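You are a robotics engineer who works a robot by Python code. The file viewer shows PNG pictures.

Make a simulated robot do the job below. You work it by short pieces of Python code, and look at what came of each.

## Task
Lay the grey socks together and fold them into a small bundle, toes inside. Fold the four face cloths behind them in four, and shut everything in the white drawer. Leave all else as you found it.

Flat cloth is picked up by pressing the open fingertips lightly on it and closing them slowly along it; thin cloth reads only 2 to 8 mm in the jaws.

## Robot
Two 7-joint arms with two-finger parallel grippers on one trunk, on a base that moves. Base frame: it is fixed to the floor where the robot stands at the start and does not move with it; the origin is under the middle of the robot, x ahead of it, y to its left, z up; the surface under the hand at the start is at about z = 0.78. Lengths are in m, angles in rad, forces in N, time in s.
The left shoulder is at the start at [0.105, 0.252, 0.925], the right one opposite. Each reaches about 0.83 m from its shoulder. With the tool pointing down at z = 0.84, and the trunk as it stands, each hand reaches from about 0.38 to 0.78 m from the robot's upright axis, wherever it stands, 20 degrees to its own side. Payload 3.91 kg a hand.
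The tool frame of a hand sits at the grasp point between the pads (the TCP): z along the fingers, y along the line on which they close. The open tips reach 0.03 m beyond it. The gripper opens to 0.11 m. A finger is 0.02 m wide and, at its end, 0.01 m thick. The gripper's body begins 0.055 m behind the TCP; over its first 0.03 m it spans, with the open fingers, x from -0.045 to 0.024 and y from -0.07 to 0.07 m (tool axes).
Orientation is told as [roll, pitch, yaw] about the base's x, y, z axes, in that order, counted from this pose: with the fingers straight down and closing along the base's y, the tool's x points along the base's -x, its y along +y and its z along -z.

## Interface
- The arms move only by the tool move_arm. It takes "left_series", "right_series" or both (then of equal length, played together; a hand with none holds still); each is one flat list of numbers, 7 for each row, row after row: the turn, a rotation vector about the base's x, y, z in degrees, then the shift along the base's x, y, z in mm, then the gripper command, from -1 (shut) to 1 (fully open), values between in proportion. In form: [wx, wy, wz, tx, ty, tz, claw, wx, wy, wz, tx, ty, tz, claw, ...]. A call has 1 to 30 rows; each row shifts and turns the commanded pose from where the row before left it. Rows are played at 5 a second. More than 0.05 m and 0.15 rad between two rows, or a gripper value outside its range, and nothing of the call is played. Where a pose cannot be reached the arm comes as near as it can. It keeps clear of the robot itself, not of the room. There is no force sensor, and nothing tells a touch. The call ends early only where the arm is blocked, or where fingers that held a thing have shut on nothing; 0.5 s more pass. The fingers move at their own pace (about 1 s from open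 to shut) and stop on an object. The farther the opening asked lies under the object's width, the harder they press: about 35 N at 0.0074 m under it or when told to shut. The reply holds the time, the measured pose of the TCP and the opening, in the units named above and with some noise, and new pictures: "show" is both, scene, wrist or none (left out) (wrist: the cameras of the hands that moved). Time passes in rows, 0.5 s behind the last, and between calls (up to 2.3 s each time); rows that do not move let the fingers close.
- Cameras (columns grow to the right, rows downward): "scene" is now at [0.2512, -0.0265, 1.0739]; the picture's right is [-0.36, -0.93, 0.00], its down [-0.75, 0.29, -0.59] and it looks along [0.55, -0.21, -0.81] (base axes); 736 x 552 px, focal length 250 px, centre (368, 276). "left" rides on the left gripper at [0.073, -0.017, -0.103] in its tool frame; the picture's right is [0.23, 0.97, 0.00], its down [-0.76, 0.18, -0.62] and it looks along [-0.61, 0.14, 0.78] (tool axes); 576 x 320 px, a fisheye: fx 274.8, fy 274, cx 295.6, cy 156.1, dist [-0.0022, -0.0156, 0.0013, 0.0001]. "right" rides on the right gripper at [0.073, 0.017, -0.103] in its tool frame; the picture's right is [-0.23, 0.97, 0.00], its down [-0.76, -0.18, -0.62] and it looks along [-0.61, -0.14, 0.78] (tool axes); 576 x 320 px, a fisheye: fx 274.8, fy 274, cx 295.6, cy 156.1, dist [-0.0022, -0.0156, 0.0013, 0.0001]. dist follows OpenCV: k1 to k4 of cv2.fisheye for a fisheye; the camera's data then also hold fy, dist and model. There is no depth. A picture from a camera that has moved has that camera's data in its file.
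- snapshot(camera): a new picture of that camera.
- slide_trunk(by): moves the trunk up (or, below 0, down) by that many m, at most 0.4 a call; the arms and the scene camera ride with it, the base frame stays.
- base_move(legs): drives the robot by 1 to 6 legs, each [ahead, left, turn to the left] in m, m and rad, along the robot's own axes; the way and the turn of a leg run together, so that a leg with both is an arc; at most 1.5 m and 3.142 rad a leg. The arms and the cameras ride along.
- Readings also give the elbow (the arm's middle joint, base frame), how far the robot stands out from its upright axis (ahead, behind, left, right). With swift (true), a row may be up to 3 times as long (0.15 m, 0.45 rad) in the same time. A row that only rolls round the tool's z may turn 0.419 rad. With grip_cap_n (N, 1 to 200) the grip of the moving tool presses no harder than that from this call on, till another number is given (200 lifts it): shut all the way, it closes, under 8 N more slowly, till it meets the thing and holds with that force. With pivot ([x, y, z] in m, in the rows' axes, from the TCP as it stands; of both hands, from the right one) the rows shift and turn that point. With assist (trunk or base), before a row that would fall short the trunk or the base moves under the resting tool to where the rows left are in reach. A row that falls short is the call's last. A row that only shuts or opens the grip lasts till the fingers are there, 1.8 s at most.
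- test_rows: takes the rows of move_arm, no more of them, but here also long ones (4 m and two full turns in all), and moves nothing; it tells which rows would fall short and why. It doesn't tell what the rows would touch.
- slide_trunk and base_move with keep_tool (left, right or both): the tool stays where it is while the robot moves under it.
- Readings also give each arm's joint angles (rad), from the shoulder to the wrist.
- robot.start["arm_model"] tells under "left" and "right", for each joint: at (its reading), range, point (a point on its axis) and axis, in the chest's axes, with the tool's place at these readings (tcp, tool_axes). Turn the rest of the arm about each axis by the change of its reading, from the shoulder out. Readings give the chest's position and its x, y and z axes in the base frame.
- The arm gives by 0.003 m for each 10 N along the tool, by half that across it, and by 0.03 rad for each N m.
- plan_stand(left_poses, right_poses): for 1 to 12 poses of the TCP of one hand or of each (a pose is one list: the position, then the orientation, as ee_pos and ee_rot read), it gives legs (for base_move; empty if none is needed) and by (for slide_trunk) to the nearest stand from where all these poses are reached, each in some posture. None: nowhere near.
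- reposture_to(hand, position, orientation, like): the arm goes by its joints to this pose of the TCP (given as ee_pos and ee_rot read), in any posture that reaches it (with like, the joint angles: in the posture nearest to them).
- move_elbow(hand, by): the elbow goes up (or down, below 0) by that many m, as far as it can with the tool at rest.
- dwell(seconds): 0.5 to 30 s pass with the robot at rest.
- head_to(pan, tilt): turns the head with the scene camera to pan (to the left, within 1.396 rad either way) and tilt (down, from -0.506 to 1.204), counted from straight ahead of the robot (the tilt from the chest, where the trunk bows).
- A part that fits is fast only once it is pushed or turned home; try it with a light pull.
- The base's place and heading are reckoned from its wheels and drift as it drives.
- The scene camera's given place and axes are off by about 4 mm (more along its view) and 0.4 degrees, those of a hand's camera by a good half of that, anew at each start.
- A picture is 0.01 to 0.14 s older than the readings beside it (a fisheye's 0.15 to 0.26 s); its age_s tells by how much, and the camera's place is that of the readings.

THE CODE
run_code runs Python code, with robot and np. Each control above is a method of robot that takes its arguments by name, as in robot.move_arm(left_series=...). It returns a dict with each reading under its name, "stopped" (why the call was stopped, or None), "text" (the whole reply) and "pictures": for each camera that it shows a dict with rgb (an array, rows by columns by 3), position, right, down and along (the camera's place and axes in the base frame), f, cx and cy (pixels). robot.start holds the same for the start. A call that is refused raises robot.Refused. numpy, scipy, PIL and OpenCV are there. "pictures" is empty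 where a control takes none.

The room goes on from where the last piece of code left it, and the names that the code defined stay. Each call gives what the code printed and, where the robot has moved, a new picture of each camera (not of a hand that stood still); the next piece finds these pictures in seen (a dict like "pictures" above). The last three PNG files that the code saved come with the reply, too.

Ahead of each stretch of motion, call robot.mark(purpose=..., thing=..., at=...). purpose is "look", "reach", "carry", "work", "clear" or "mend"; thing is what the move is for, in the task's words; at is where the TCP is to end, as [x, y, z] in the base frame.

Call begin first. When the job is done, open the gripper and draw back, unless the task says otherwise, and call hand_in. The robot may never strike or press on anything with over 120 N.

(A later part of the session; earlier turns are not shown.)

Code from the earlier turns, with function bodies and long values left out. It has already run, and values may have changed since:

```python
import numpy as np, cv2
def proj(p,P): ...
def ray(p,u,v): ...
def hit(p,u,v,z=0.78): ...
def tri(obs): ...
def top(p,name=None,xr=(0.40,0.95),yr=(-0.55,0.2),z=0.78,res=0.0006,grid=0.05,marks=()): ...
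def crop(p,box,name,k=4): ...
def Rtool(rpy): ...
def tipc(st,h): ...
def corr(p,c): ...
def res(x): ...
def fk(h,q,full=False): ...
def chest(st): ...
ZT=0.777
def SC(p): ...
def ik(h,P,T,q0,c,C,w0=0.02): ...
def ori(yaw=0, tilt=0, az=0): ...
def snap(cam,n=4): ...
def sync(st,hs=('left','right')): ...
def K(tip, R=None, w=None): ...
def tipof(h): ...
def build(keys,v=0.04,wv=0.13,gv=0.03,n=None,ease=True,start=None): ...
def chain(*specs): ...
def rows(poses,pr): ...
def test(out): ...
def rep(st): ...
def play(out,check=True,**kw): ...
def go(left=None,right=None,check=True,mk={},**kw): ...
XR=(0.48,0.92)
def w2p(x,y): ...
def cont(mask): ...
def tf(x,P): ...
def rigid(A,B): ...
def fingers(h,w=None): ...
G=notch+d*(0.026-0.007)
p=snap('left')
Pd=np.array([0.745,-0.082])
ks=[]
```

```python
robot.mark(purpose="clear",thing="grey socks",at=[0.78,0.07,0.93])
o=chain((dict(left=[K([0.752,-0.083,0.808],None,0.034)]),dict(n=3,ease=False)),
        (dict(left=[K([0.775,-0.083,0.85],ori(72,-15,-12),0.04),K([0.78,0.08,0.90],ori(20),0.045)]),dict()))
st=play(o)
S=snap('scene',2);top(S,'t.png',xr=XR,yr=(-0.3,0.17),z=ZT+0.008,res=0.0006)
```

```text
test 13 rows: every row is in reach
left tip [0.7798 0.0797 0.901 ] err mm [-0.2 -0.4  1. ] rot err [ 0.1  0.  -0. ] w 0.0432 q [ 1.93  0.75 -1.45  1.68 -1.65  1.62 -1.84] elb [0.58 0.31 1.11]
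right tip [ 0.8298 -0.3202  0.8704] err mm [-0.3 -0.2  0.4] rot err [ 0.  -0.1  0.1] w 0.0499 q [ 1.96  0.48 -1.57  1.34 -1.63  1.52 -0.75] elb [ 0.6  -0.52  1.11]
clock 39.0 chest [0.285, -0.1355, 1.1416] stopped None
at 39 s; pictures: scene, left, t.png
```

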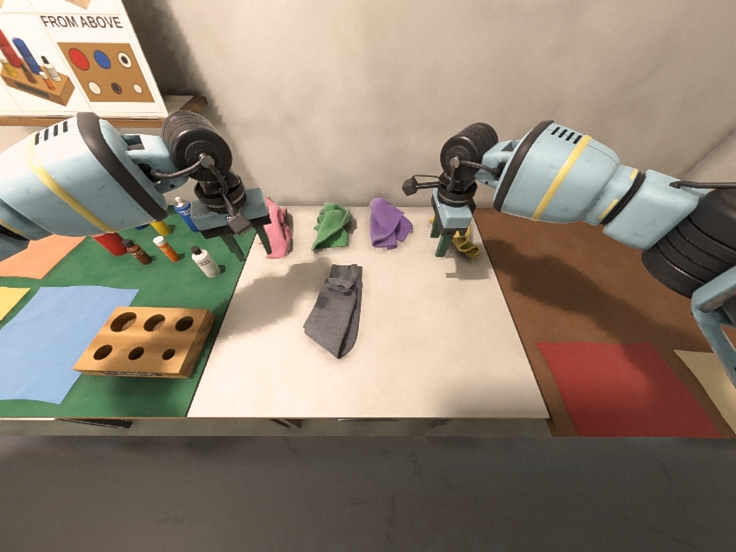

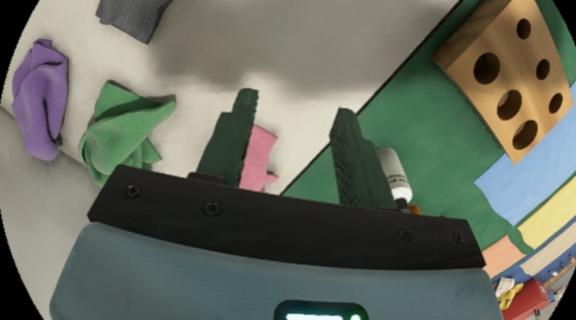

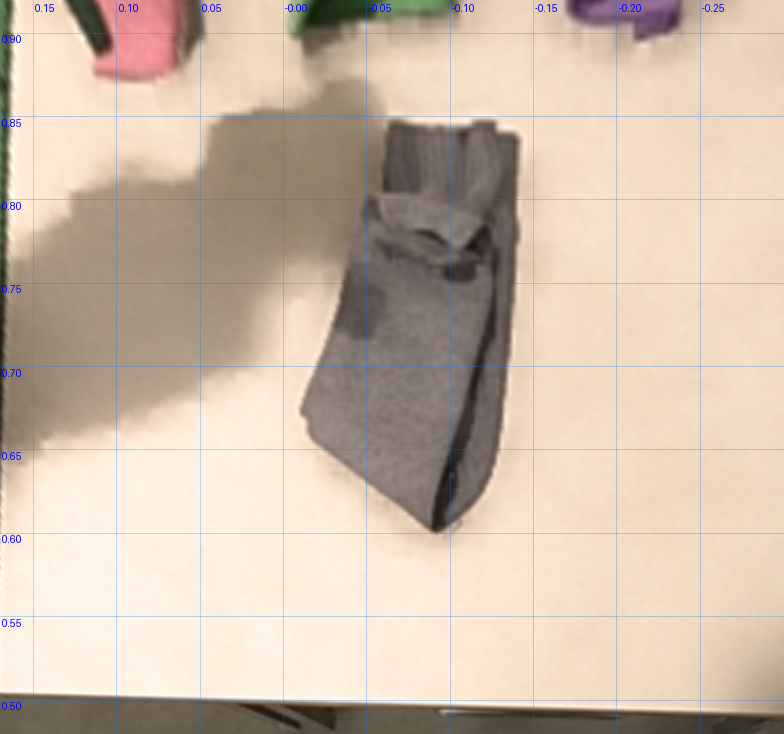

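```python
S=snap('scene',6);crop(S,(290,250,380,365),'a.png',9)
L5=snap('left');crop(L5,(0,0,300,210),'b.png',5)
R5=snap('right');crop(R5,(330,0,576,200),'c.png',5)
```

```text
at 39 s; pictures: a.png, b.png, c.png
```

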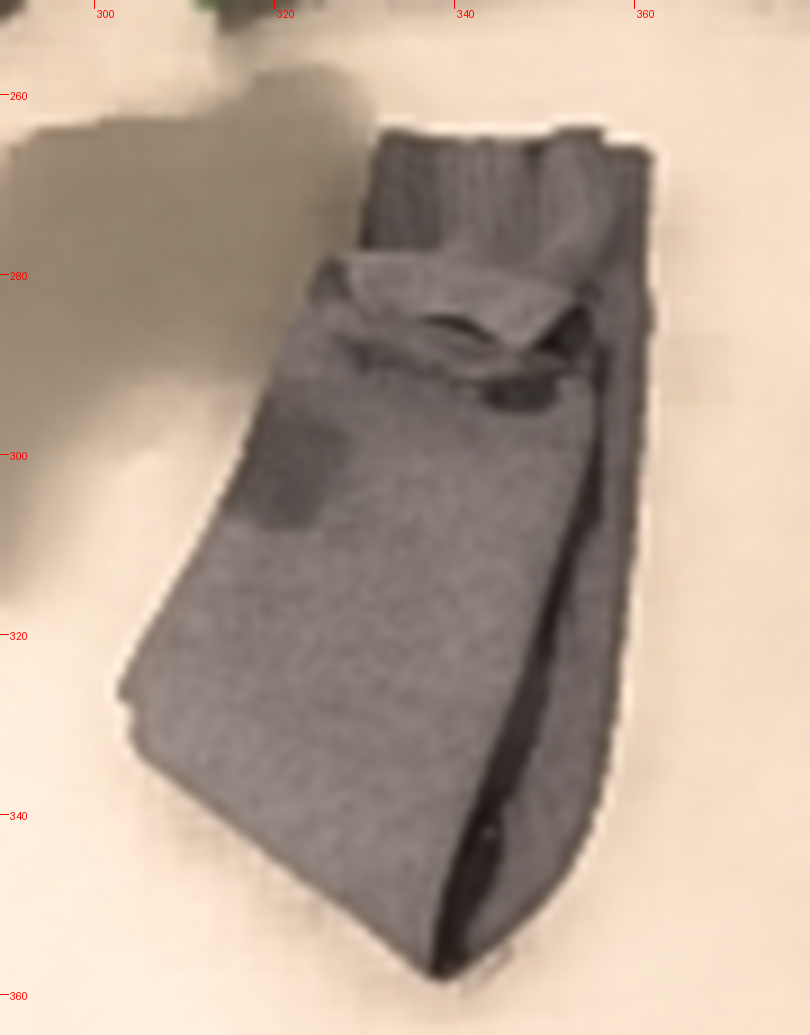

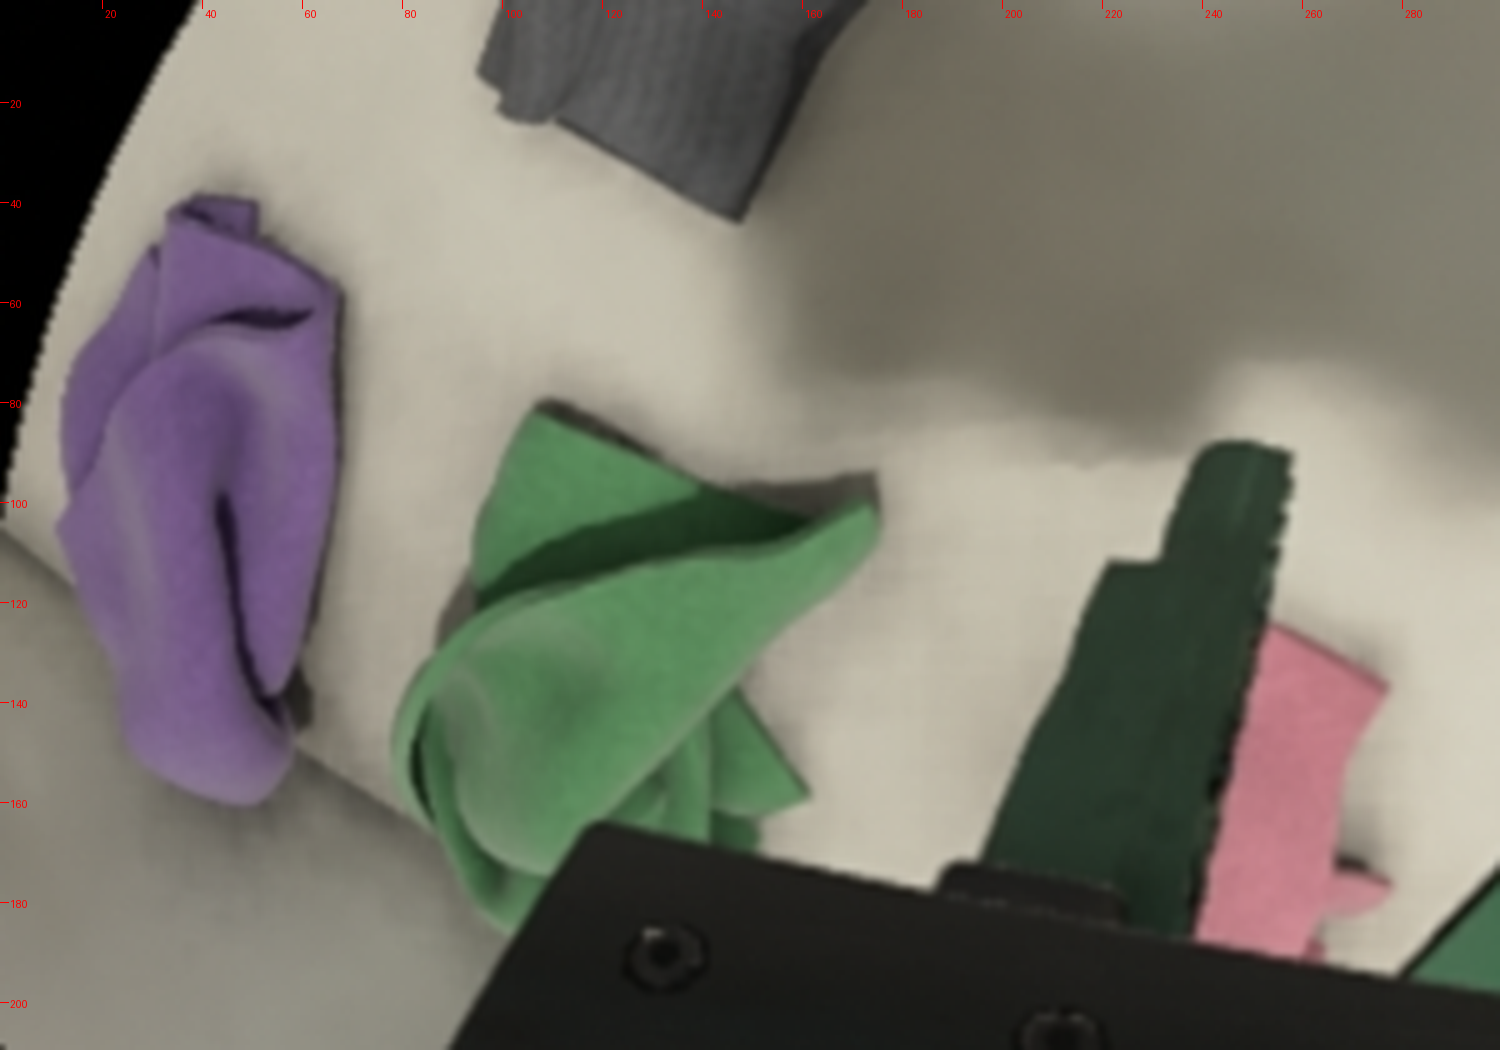

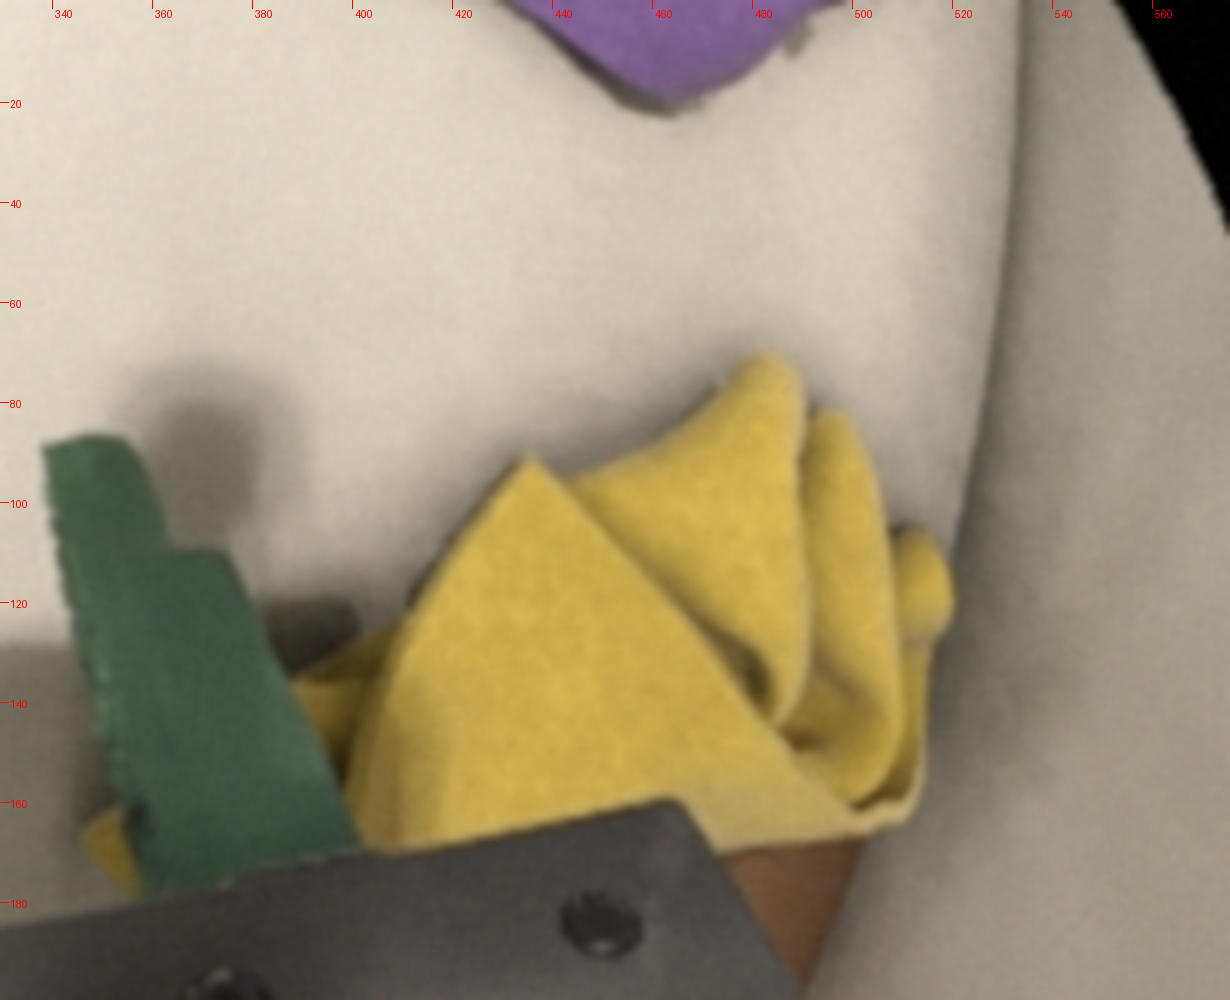

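```python
G2=np.array([0.832,-0.098]);Rg=ori(-93,7,177)
robot.mark(purpose="reach",thing="cuffs of the grey socks",at=[*G2,0.81])
st=go(right=[K([0.83,-0.13,0.845],ori(-92,4,177),0.04),K([*G2,0.803],Rg,0.038)])
R6=snap('right');top(R6,'a.png',xr=(0.74,0.92),yr=(-0.2,0.0),z=ZT+0.005,res=0.0003,grid=0.02,marks=fingers('right'))
```

```text
test 8 rows: right hand would fall short: row 8 (row 8: the arm would meet the robot's body; short by 0.006 m and 0.0 rad; the last pose is in reach with the trunk moved by -0.05 m; with assist the robot looks for a place from which the rows are in reach)
Traceback (most recent call last):
  File "code28", line 4, in <module>
    st=go(right=[K([0.83,-0.13,0.845],ori(-92,4,177),0.04),K([*G2,0.803],Rg,0.038)])
  File "code12", line 74, in go
    return play(build(keys,**kw),check,**mk)
  File "code12", line 63, in play
    if check and not test(out): raise RuntimeError('not in reach')
                                ^^^^^^^^^^^^^^^^^^^^^^^^^^^^^^^^^^
RuntimeError: not in reach
at 39 s; pictures: scene
```

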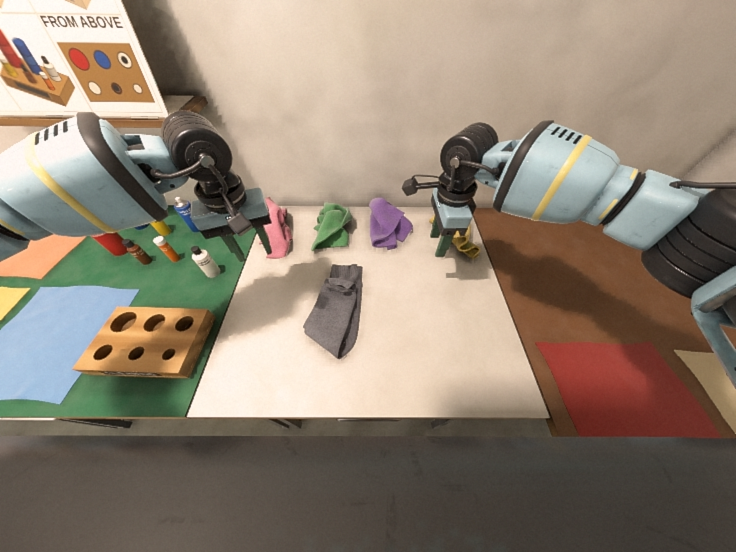

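```python
Rg=ori(87,7,177)
o=build(dict(left=[K([0.825,-0.06,0.85],ori(70,4,177),0.04),K([*G2,0.803],Rg,0.038),K([*G2,0.779])]));ok=test(o)
if ok:
    st=go(left=[K([0.825,-0.06,0.85],ori(70,4,177),0.04),K([*G2,0.803],Rg,0.038)],check=False)
    L6=snap('left');top(L6,'a.png',xr=(0.74,0.92),yr=(-0.2,0.0),z=ZT+0.005,res=0.0003,grid=0.02,marks=fingers('left'))
```

```text
test 11 rows: every row is in reach
left tip [ 0.8318 -0.0984  0.8042] err mm [-0.1 -0.5  1.2] rot err [ 0.1  0.3 -0.1] w 0.0371 q [ 1.82  0.1  -1.51  0.91 -1.68  1.56 -0.78] elb [0.64 0.11 1.06]
right tip [ 0.8298 -0.32    0.8705] err mm [-0.3 -0.   0.5] rot err [ 0.  -0.1  0.1] w 0.0499 q [ 1.96  0.48 -1.57  1.34 -1.63  1.52 -0.75] elb [ 0.6  -0.52  1.11]
clock 41.6 chest [0.285, -0.1355, 1.1416] stopped None
at 42 s; pictures: scene, left, a.png
```

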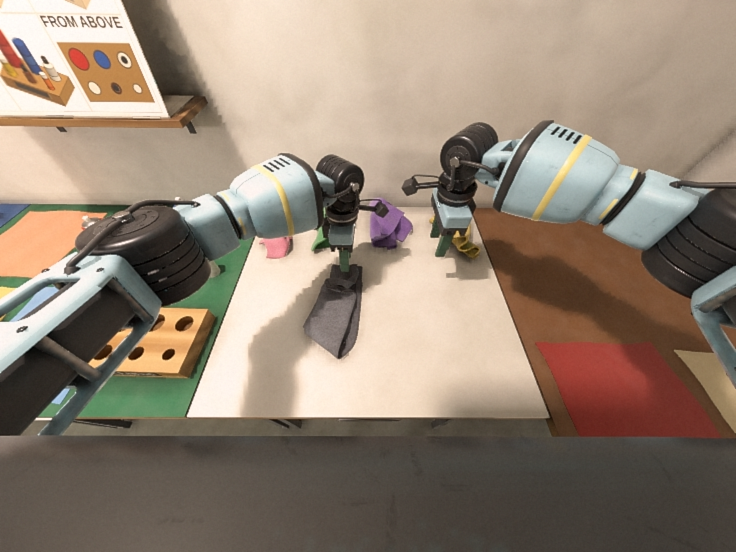

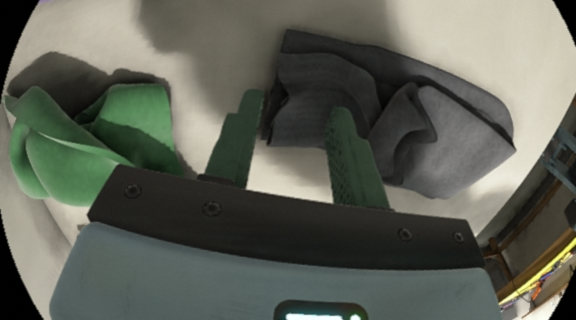

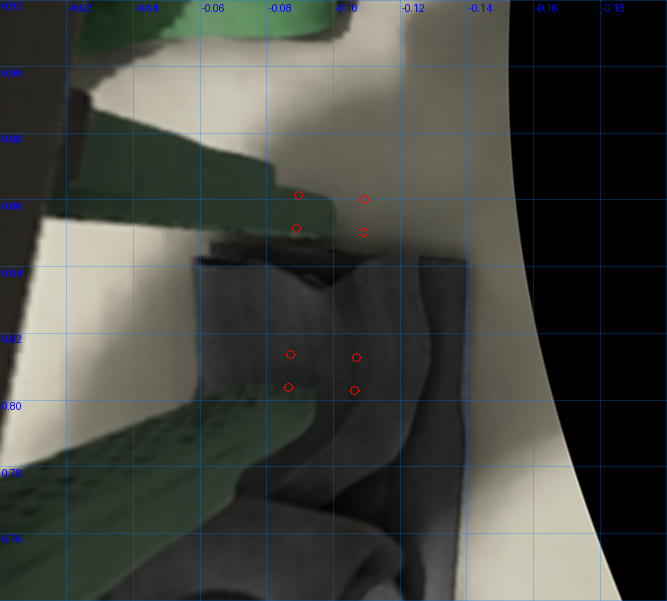

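```python
G2=np.array([0.829,-0.096])
st=go(left=[K([*G2,0.7795])],v=0.009,check=False)
robot.mark(purpose="work",thing="cuffs of the grey socks",at=[*G2,0.81])
st=play(build(dict(left=[K([0.835,-0.0963,0.7785],None,0.0)]),n=5,ease=False),check=False)
p=snap('left');crop(p,(180,0,480,200),'a.png',4)
```

```text
left tip [ 0.8289 -0.0966  0.7806] err mm [ 0.  -0.7  1.1] rot err [ 0.1  0.3 -0.2] w 0.0371 q [ 1.78  0.09 -1.52  0.9  -1.7   1.52 -0.79] elb [0.63 0.11 1.05]
right tip [ 0.8299 -0.3201  0.8704] err mm [-0.2 -0.1  0.4] rot err [ 0.  -0.1  0.1] w 0.0499 q [ 1.96  0.48 -1.57  1.34 -1.63  1.52 -0.75] elb [ 0.6  -0.52  1.11]
clock 42.9 chest [0.285, -0.1355, 1.1416] stopped None
left tip [ 0.8349 -0.0969  0.7809] err mm [ 0.  -0.7  2.4] rot err [ 0.1  0.3 -0.2] w 0.0035 q [ 1.79  0.07 -1.52  0.85 -1.7   1.52 -0.82] elb [0.63 0.1  1.05]
right tip [ 0.8296 -0.3201  0.8705] err mm [-0.5 -0.1  0.5] rot err [ 0.  -0.1  0.1] w 0.0499 q [ 1.96  0.48 -1.57  1.34 -1.63  1.52 -0.75] elb [ 0.6  -0.52  1.11]
clock 44.2 chest [0.2846, -0.1355, 1.1416] stopped None
at 44 s; pictures: scene, left, a.png
```

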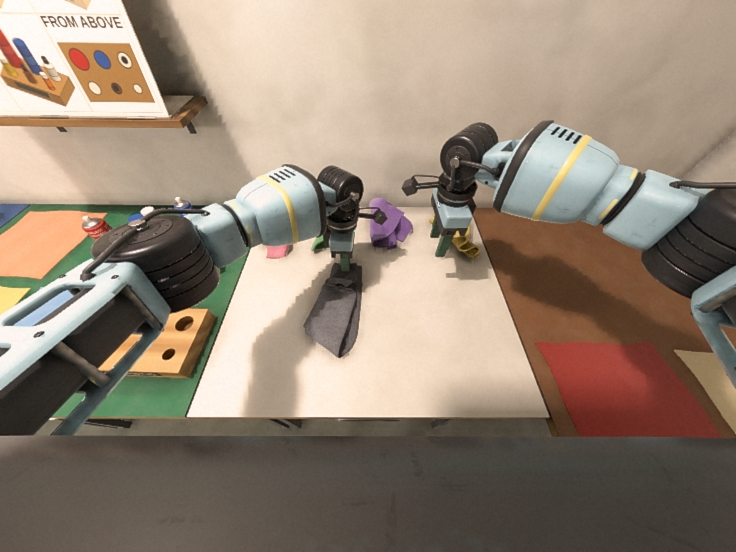

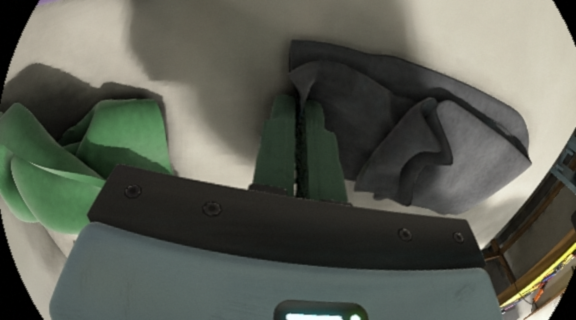

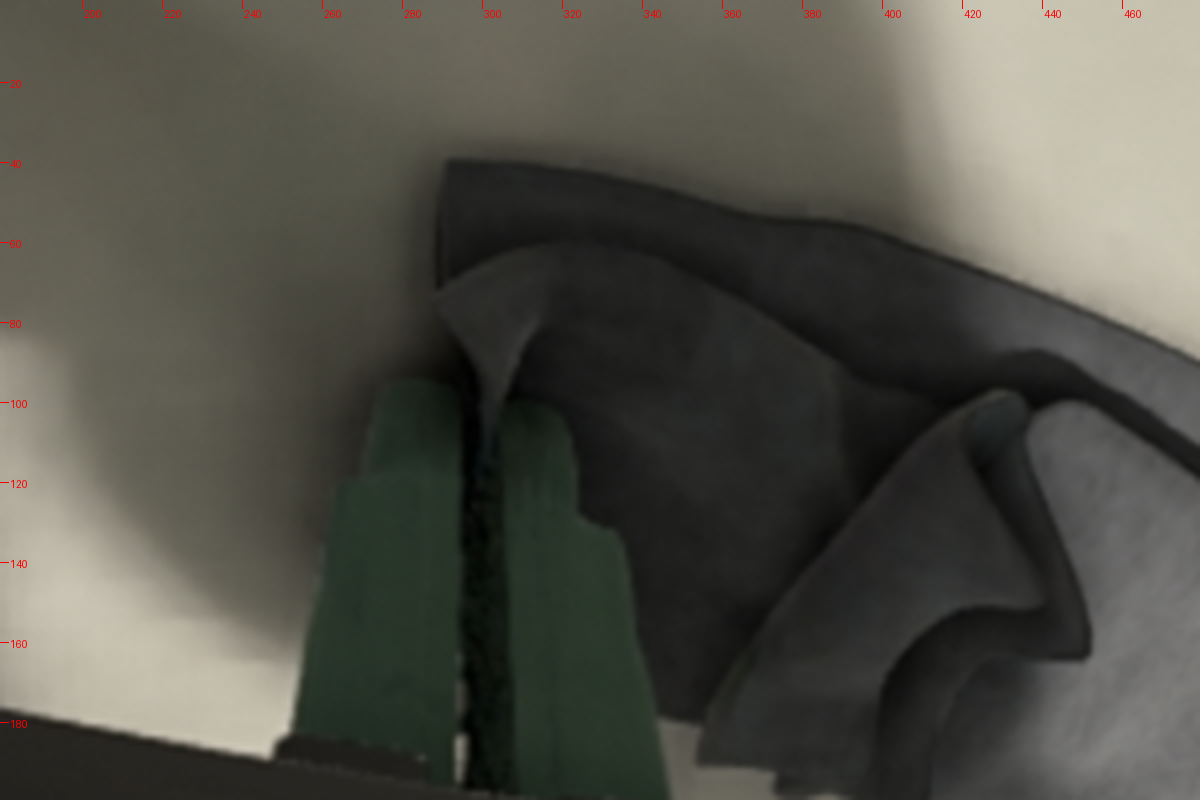

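```python
robot.mark(purpose="mend",thing="cuffs of the grey socks: lower one missed",at=[0.824,-0.098,0.81])
st=go(left=[K([0.826,-0.098,0.784],None,0.03),K([0.824,-0.098,0.798],None,0.054)],gv=0.015,check=False)
L6=snap('left');top(L6,'a.png',xr=(0.74,0.92),yr=(-0.2,0.0),z=ZT+0.004,res=0.0003,grid=0.02,marks=fingers('left'))
```

```text
left tip [ 0.8244 -0.0993  0.7992] err mm [ 0.5 -1.4  1.2] rot err [ 0.1  0.2 -0.2] w 0.0541 q [ 1.81  0.12 -1.51  0.96 -1.69  1.55 -0.75] elb [0.64 0.12 1.06]
right tip [ 0.8299 -0.3201  0.8704] err mm [-0.2 -0.1  0.4] rot err [ 0.  -0.1  0.1] w 0.0499 q [ 1.96  0.48 -1.57  1.34 -1.63  1.52 -0.75] elb [ 0.6  -0.52  1.11]
clock 45.8 chest [0.285, -0.1355, 1.1416] stopped None
at 46 s; pictures: scene, left, a.png
```

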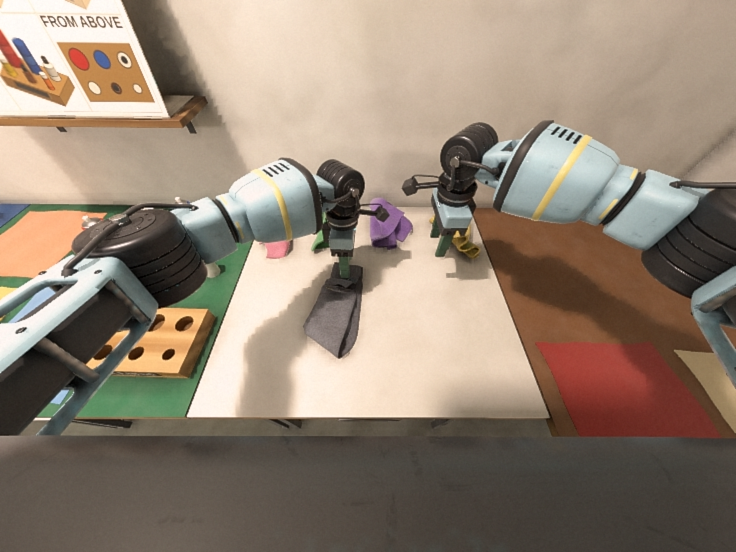

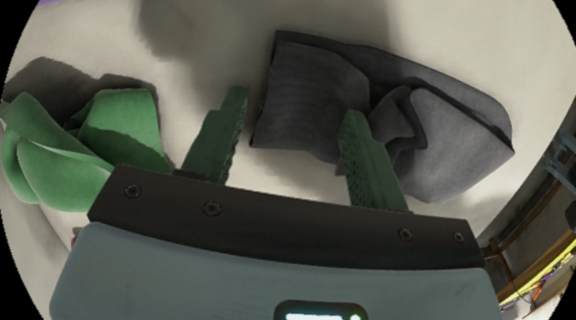

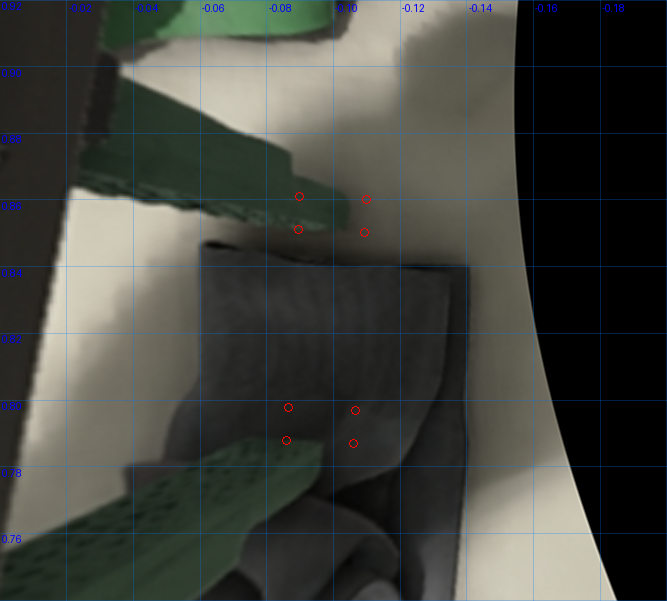

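```python
st=go(left=[K([0.821,-0.099,0.7775])],v=0.009,check=False)
st=play(build(dict(left=[K([0.812,-0.0985,0.777],None,0.0)]),n=7,ease=False),check=False)
p=snap('left');crop(p,(180,0,480,200),'a.png',4)
```

```text
left tip [ 0.8209 -0.1001  0.7802] err mm [ 0.  -1.2  2.7] rot err [ 0.2  0.2 -0.2] w 0.0541 q [ 1.78  0.11 -1.52  0.96 -1.7   1.52 -0.75] elb [0.63 0.11 1.05]
right tip [ 0.8298 -0.32    0.8706] err mm [-0.3 -0.   0.6] rot err [ 0.  -0.1  0.1] w 0.0499 q [ 1.96  0.48 -1.57  1.34 -1.63  1.52 -0.75] elb [ 0.6  -0.52  1.11]
clock 47.1 chest [0.2848, -0.1355, 1.1416] stopped None
left tip [ 0.8124 -0.0994  0.7795] err mm [ 0.5 -1.   2.5] rot err [ 0.1  0.3 -0.3] w 0.0086 q [ 1.78  0.13 -1.53  1.01 -1.7   1.52 -0.72] elb [0.63 0.12 1.05]
right tip [ 0.8297 -0.3201  0.8704] err mm [-0.4 -0.1  0.4] rot err [ 0.  -0.1  0.1] w 0.0499 q [ 1.96  0.48 -1.57  1.34 -1.63  1.52 -0.75] elb [ 0.6  -0.52  1.11]
clock 49.1 chest [0.2848, -0.1356, 1.1416] stopped None
at 49 s; pictures: scene, left, a.png
```

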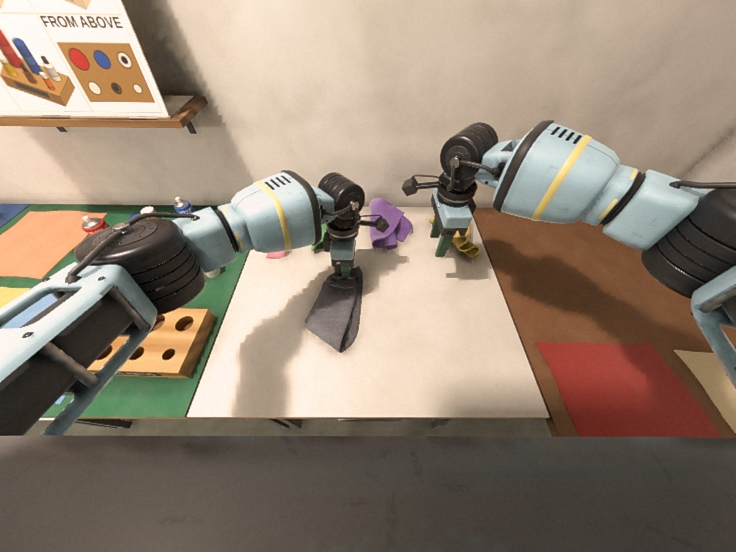

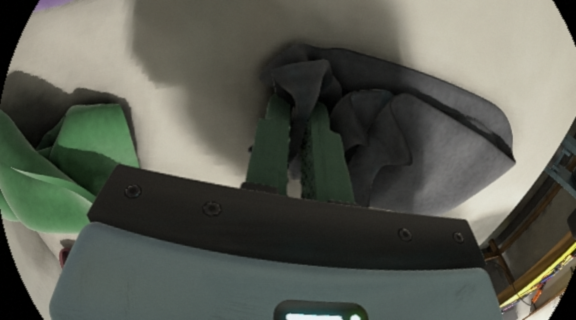

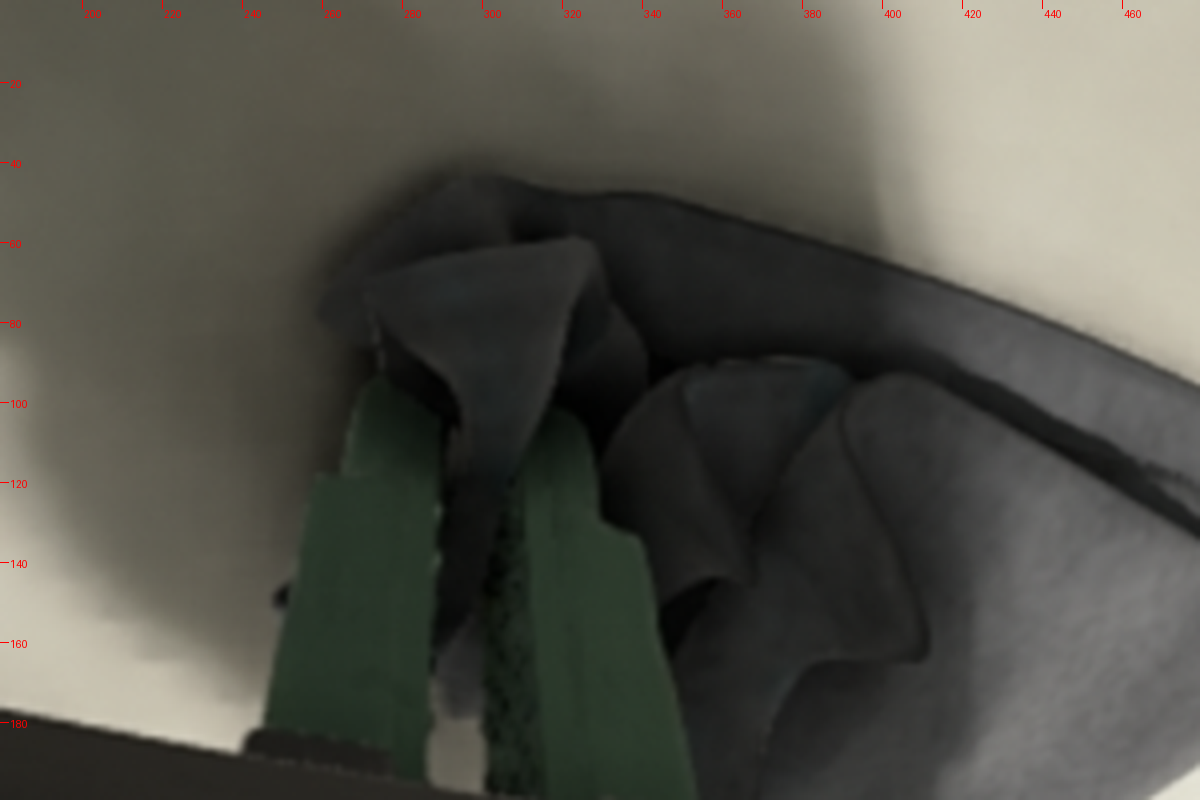

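```python
A=np.array([0.812,-0.0985]);Pd=np.array([0.668,-0.078])
robot.mark(purpose="work",thing="grey socks: fold the cuffs over the toes",at=[0.645,-0.076,0.835])
ks=[]
for th in np.radians([25,55,90,125,155,180]):
    u=(1-np.cos(th))/2;hz=0.781+0.037*u+0.062*np.sin(th)
    tl=7+(-55-7)*th/np.pi;yaw=87-3*u
    ks.append(K([*(A+(Pd-A)*u),hz],ori(yaw,tl,yaw+90)))
st=go(left=ks,v=0.02,wv=0.11)
S=snap('scene',3);crop(S,(270,260,410,400),'a.png',7)
```

```text
test 13 rows: every row is in reach
left tip [ 0.6677 -0.0787  0.8191] err mm [-0.3 -0.8  1.2] rot err [0.  0.2 0.2] w 0.0077 q [ 2.05  0.19 -2.32  2.31 -2.85  1.7   0.8 ] elb [0.64 0.15 1.12]
right tip [ 0.8298 -0.3199  0.8702] err mm [-0.3  0.1  0.2] rot err [ 0.  -0.1  0.1] w 0.0499 q [ 1.96  0.48 -1.57  1.34 -1.63  1.52 -0.75] elb [ 0.6  -0.52  1.11]
clock 52.2 chest [0.2848, -0.1354, 1.142] stopped None
at 52 s; pictures: scene, left, a.png
```

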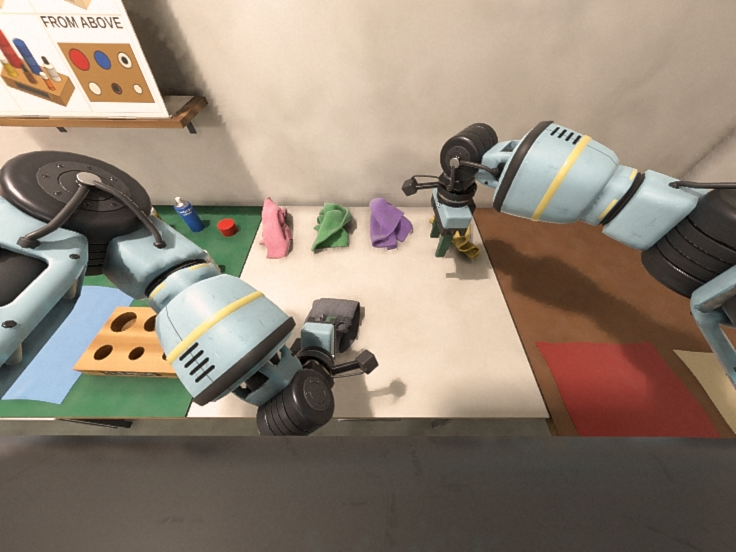

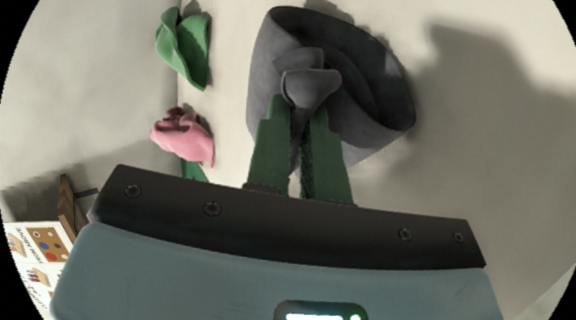

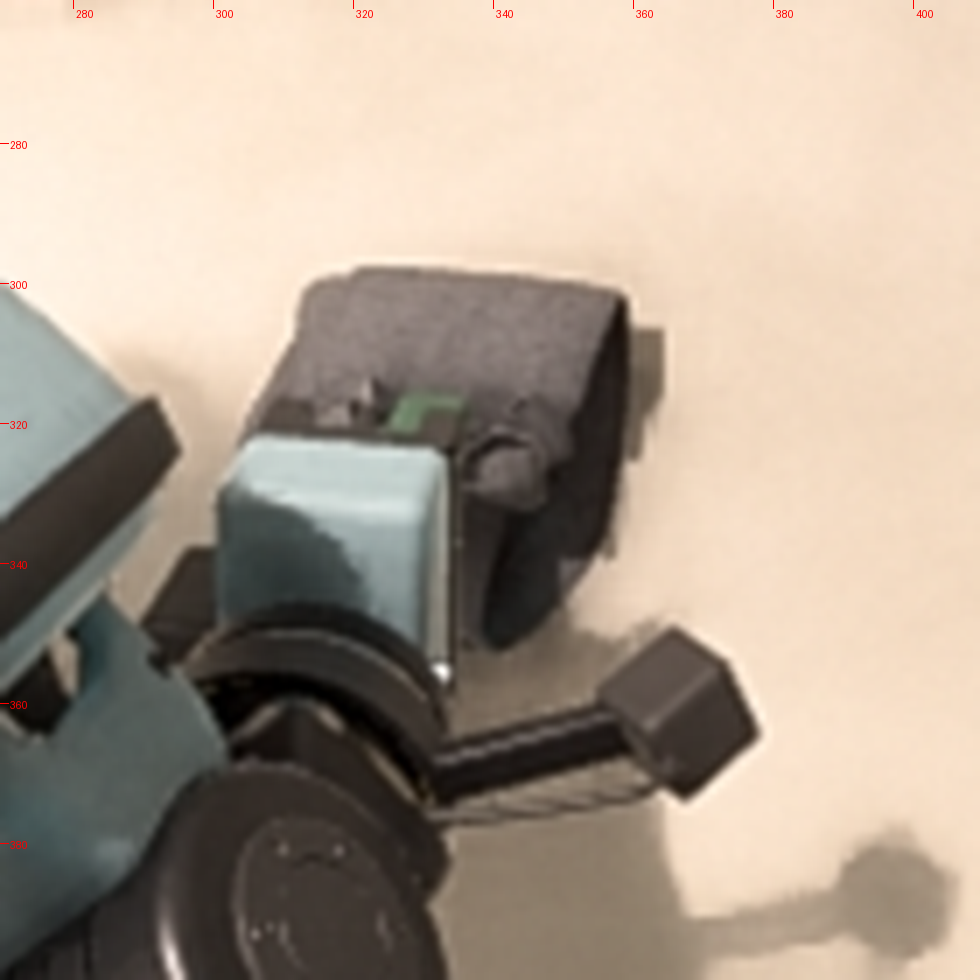

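```python
robot.mark(purpose="clear",thing="sock bundle",at=[0.61,-0.03,0.91])
o=chain((dict(left=[K([0.664,-0.0776,0.817],ori(84,-53,174),0.022)]),dict(n=3,ease=False)),
        (dict(left=[K([0.635,-0.0745,0.808],ori(84,-46,174),0.02),K([0.607,-0.072,0.812],ori(84,-38,174),0.02)]),dict(v=0.015,ease=False)),
        (dict(left=[K([0.60,-0.05,0.87],ori(60,-20,174),0.05)]),dict()))
st=play(o)
S=snap('scene',3);crop(S,(270,260,410,400),'a.png',7)
```

```text
test 13 rows: every row is in reach
left tip [ 0.5995 -0.0514  0.8716] err mm [-0.5 -1.4  1.6] rot err [-0.1  0.1 -0.1] w 0.0506 q [ 2.37  0.4  -2.1   2.45 -2.02  1.22  0.07] elb [0.62 0.21 1.23]
right tip [ 0.8299 -0.3201  0.8701] err mm [-0.2 -0.1  0.1] rot err [ 0.  -0.1  0.1] w 0.0499 q [ 1.95  0.48 -1.57  1.33 -1.64  1.51 -0.75] elb [ 0.6  -0.52  1.11]
clock 55.2 chest [0.2842, -0.1356, 1.1454] stopped None
at 55 s; pictures: scene, left, a.png
```

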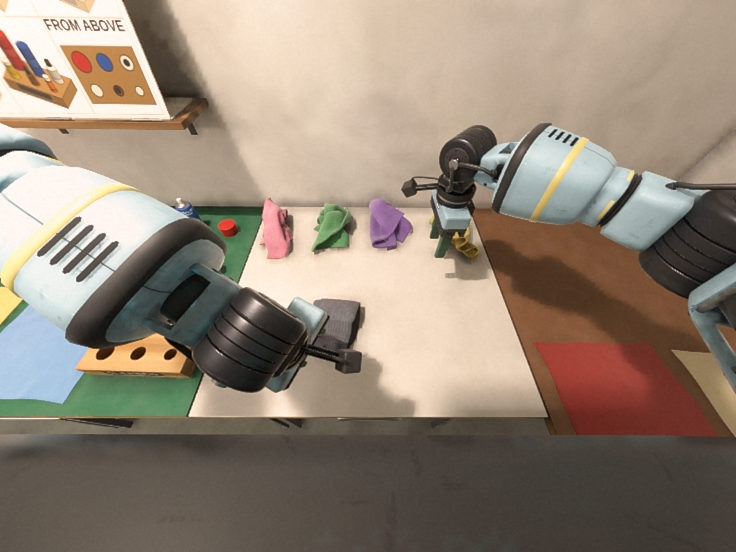

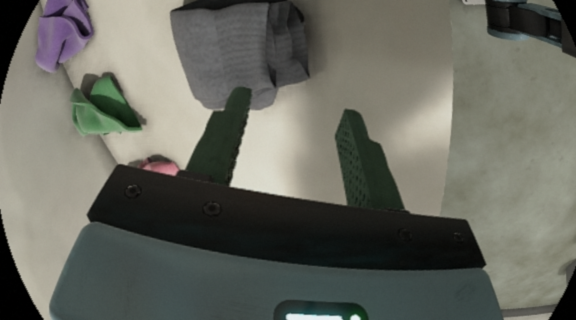

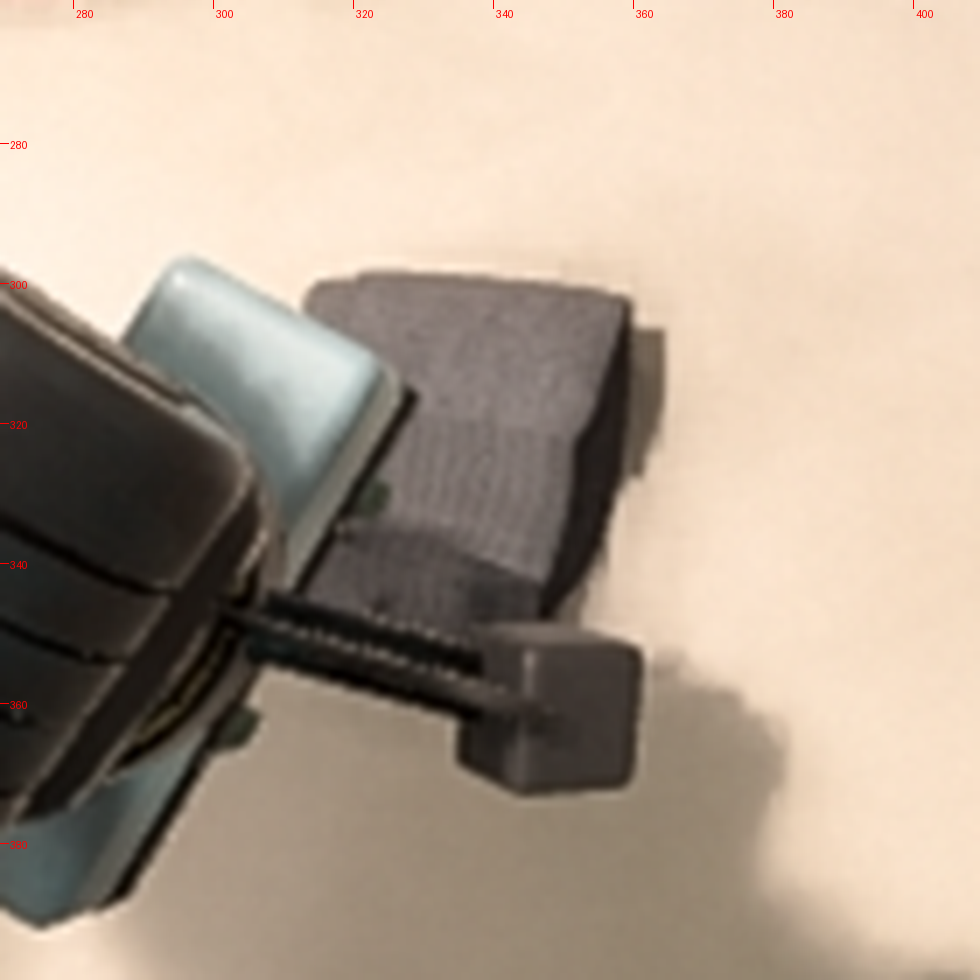

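```python
L7=snap('left');crop(L7,(140,0,340,130),'a.png',6)
top(L7,'b.png',xr=(0.56,0.80),yr=(-0.18,0.04),z=ZT+0.012,res=0.0003,grid=0.02)
top(S,'c.png',xr=(0.56,0.80),yr=(-0.18,0.04),z=ZT+0.012,res=0.0003,grid=0.02)
```

```text
at 55 s; pictures: a.png, b.png, c.png
```

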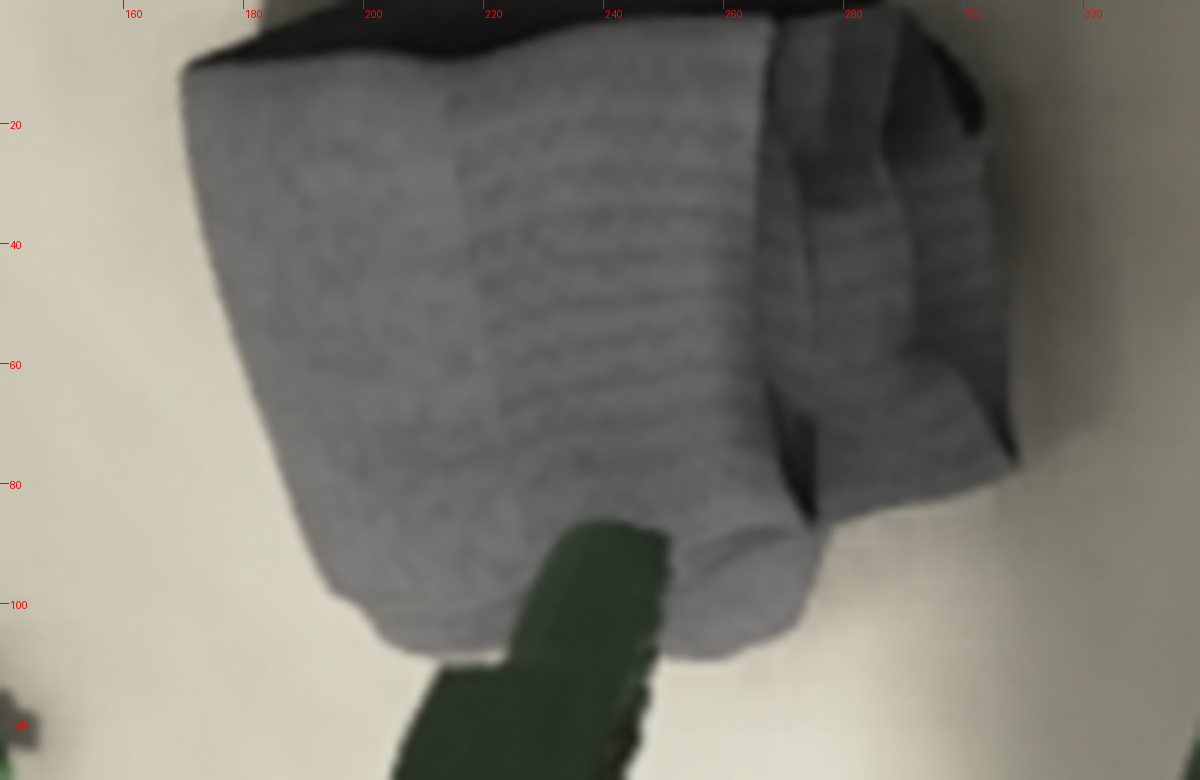

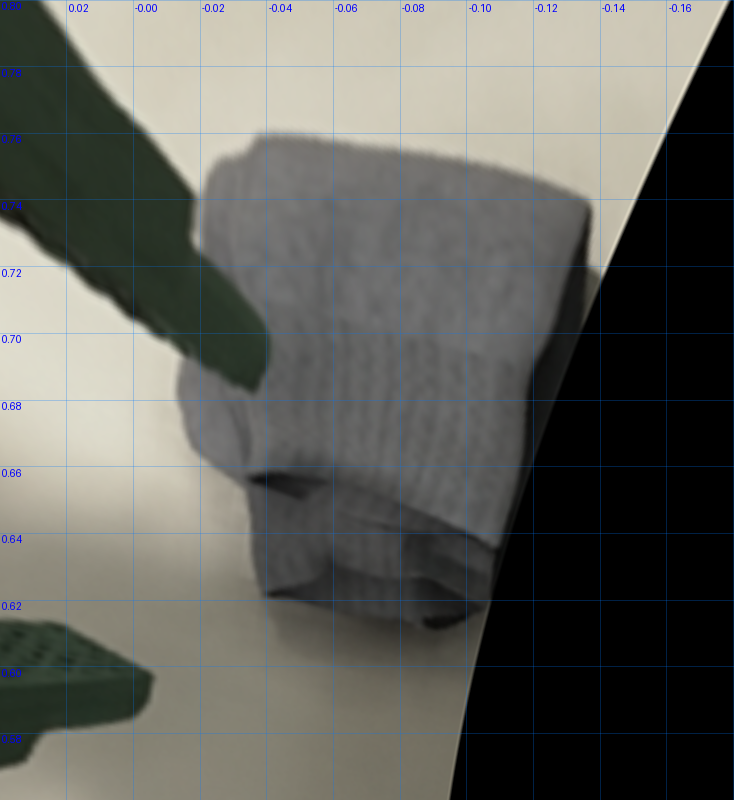

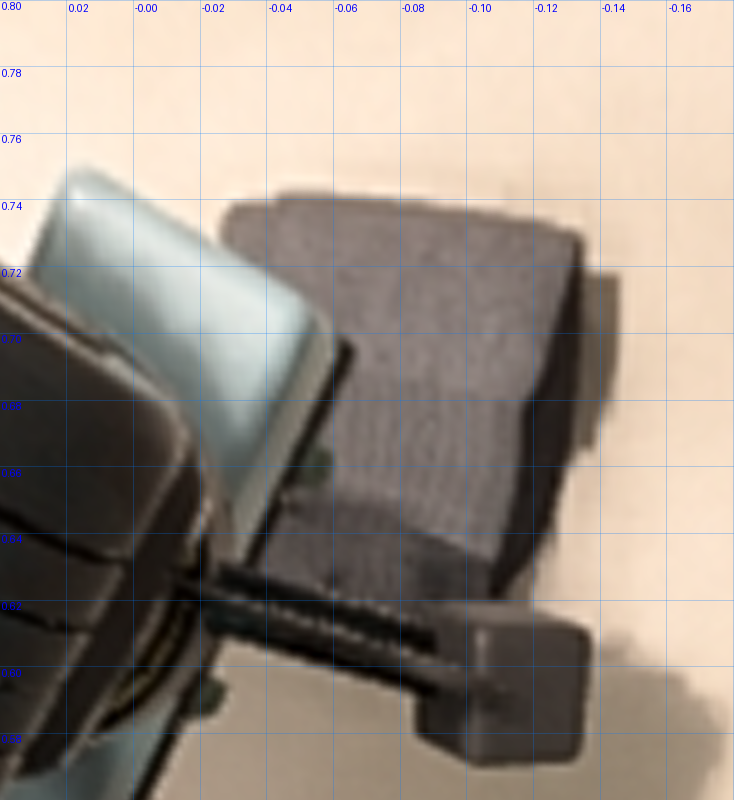

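```python
robot.mark(purpose="reach",thing="sock bundle",at=[0.68,-0.157,0.812])
o1=build(dict(left=[K([0.665,-0.135,0.86],ori(82),0.055),K([0.682,-0.157,0.82],ori(88),0.055),K([0.682,-0.157,0.7805])]))
st=play(o1)
robot.mark(purpose="carry",thing="sock bundle, out of the folding space",at=[0.615,0.035,0.812])
st=go(left=[K([0.665,-0.10,0.7805],ori(93)),K([0.615,0.035,0.7805],ori(98))],v=0.025)
S=snap('scene',3);crop(S,(180,260,360,420),'a.png',6)
```

```text
test 8 rows: every row is in reach
left tip [ 0.682  -0.1578  0.7818] err mm [ 0.3 -0.9  1.3] rot err [ 0.1  0.5 -0.1] w 0.0534 q [ 2.09  0.11 -2.03  1.63 -1.54  1.12 -0.08] elb [0.64 0.12 1.14]
right tip [ 0.8299 -0.3201  0.8706] err mm [-0.2 -0.1  0.6] rot err [ 0.  -0.1  0.1] w 0.0499 q [ 1.96  0.48 -1.57  1.34 -1.63  1.52 -0.75] elb [ 0.6  -0.52  1.11]
clock 57.2 chest [0.285, -0.1356, 1.143] stopped None
test 10 rows: every row is in reach
left tip [0.6145 0.0346 0.7819] err mm [-0.3 -0.3  1.4] rot err [-0.2  0.4 -0.1] w 0.0534 q [ 2.17  0.7  -2.19  2.21 -1.81  1.08  0.13] elb [0.59 0.3  1.15]
right tip [ 0.8298 -0.3202  0.8705] err mm [-0.3 -0.2  0.5] rot err [ 0.  -0.1  0.1] w 0.0499 q [ 1.96  0.48 -1.57  1.34 -1.63  1.52 -0.75] elb [ 0.6  -0.53  1.11]
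clock 59.6 chest [0.2849, -0.1356, 1.1423] stopped None
at 60 s; pictures: scene, left, a.png
```

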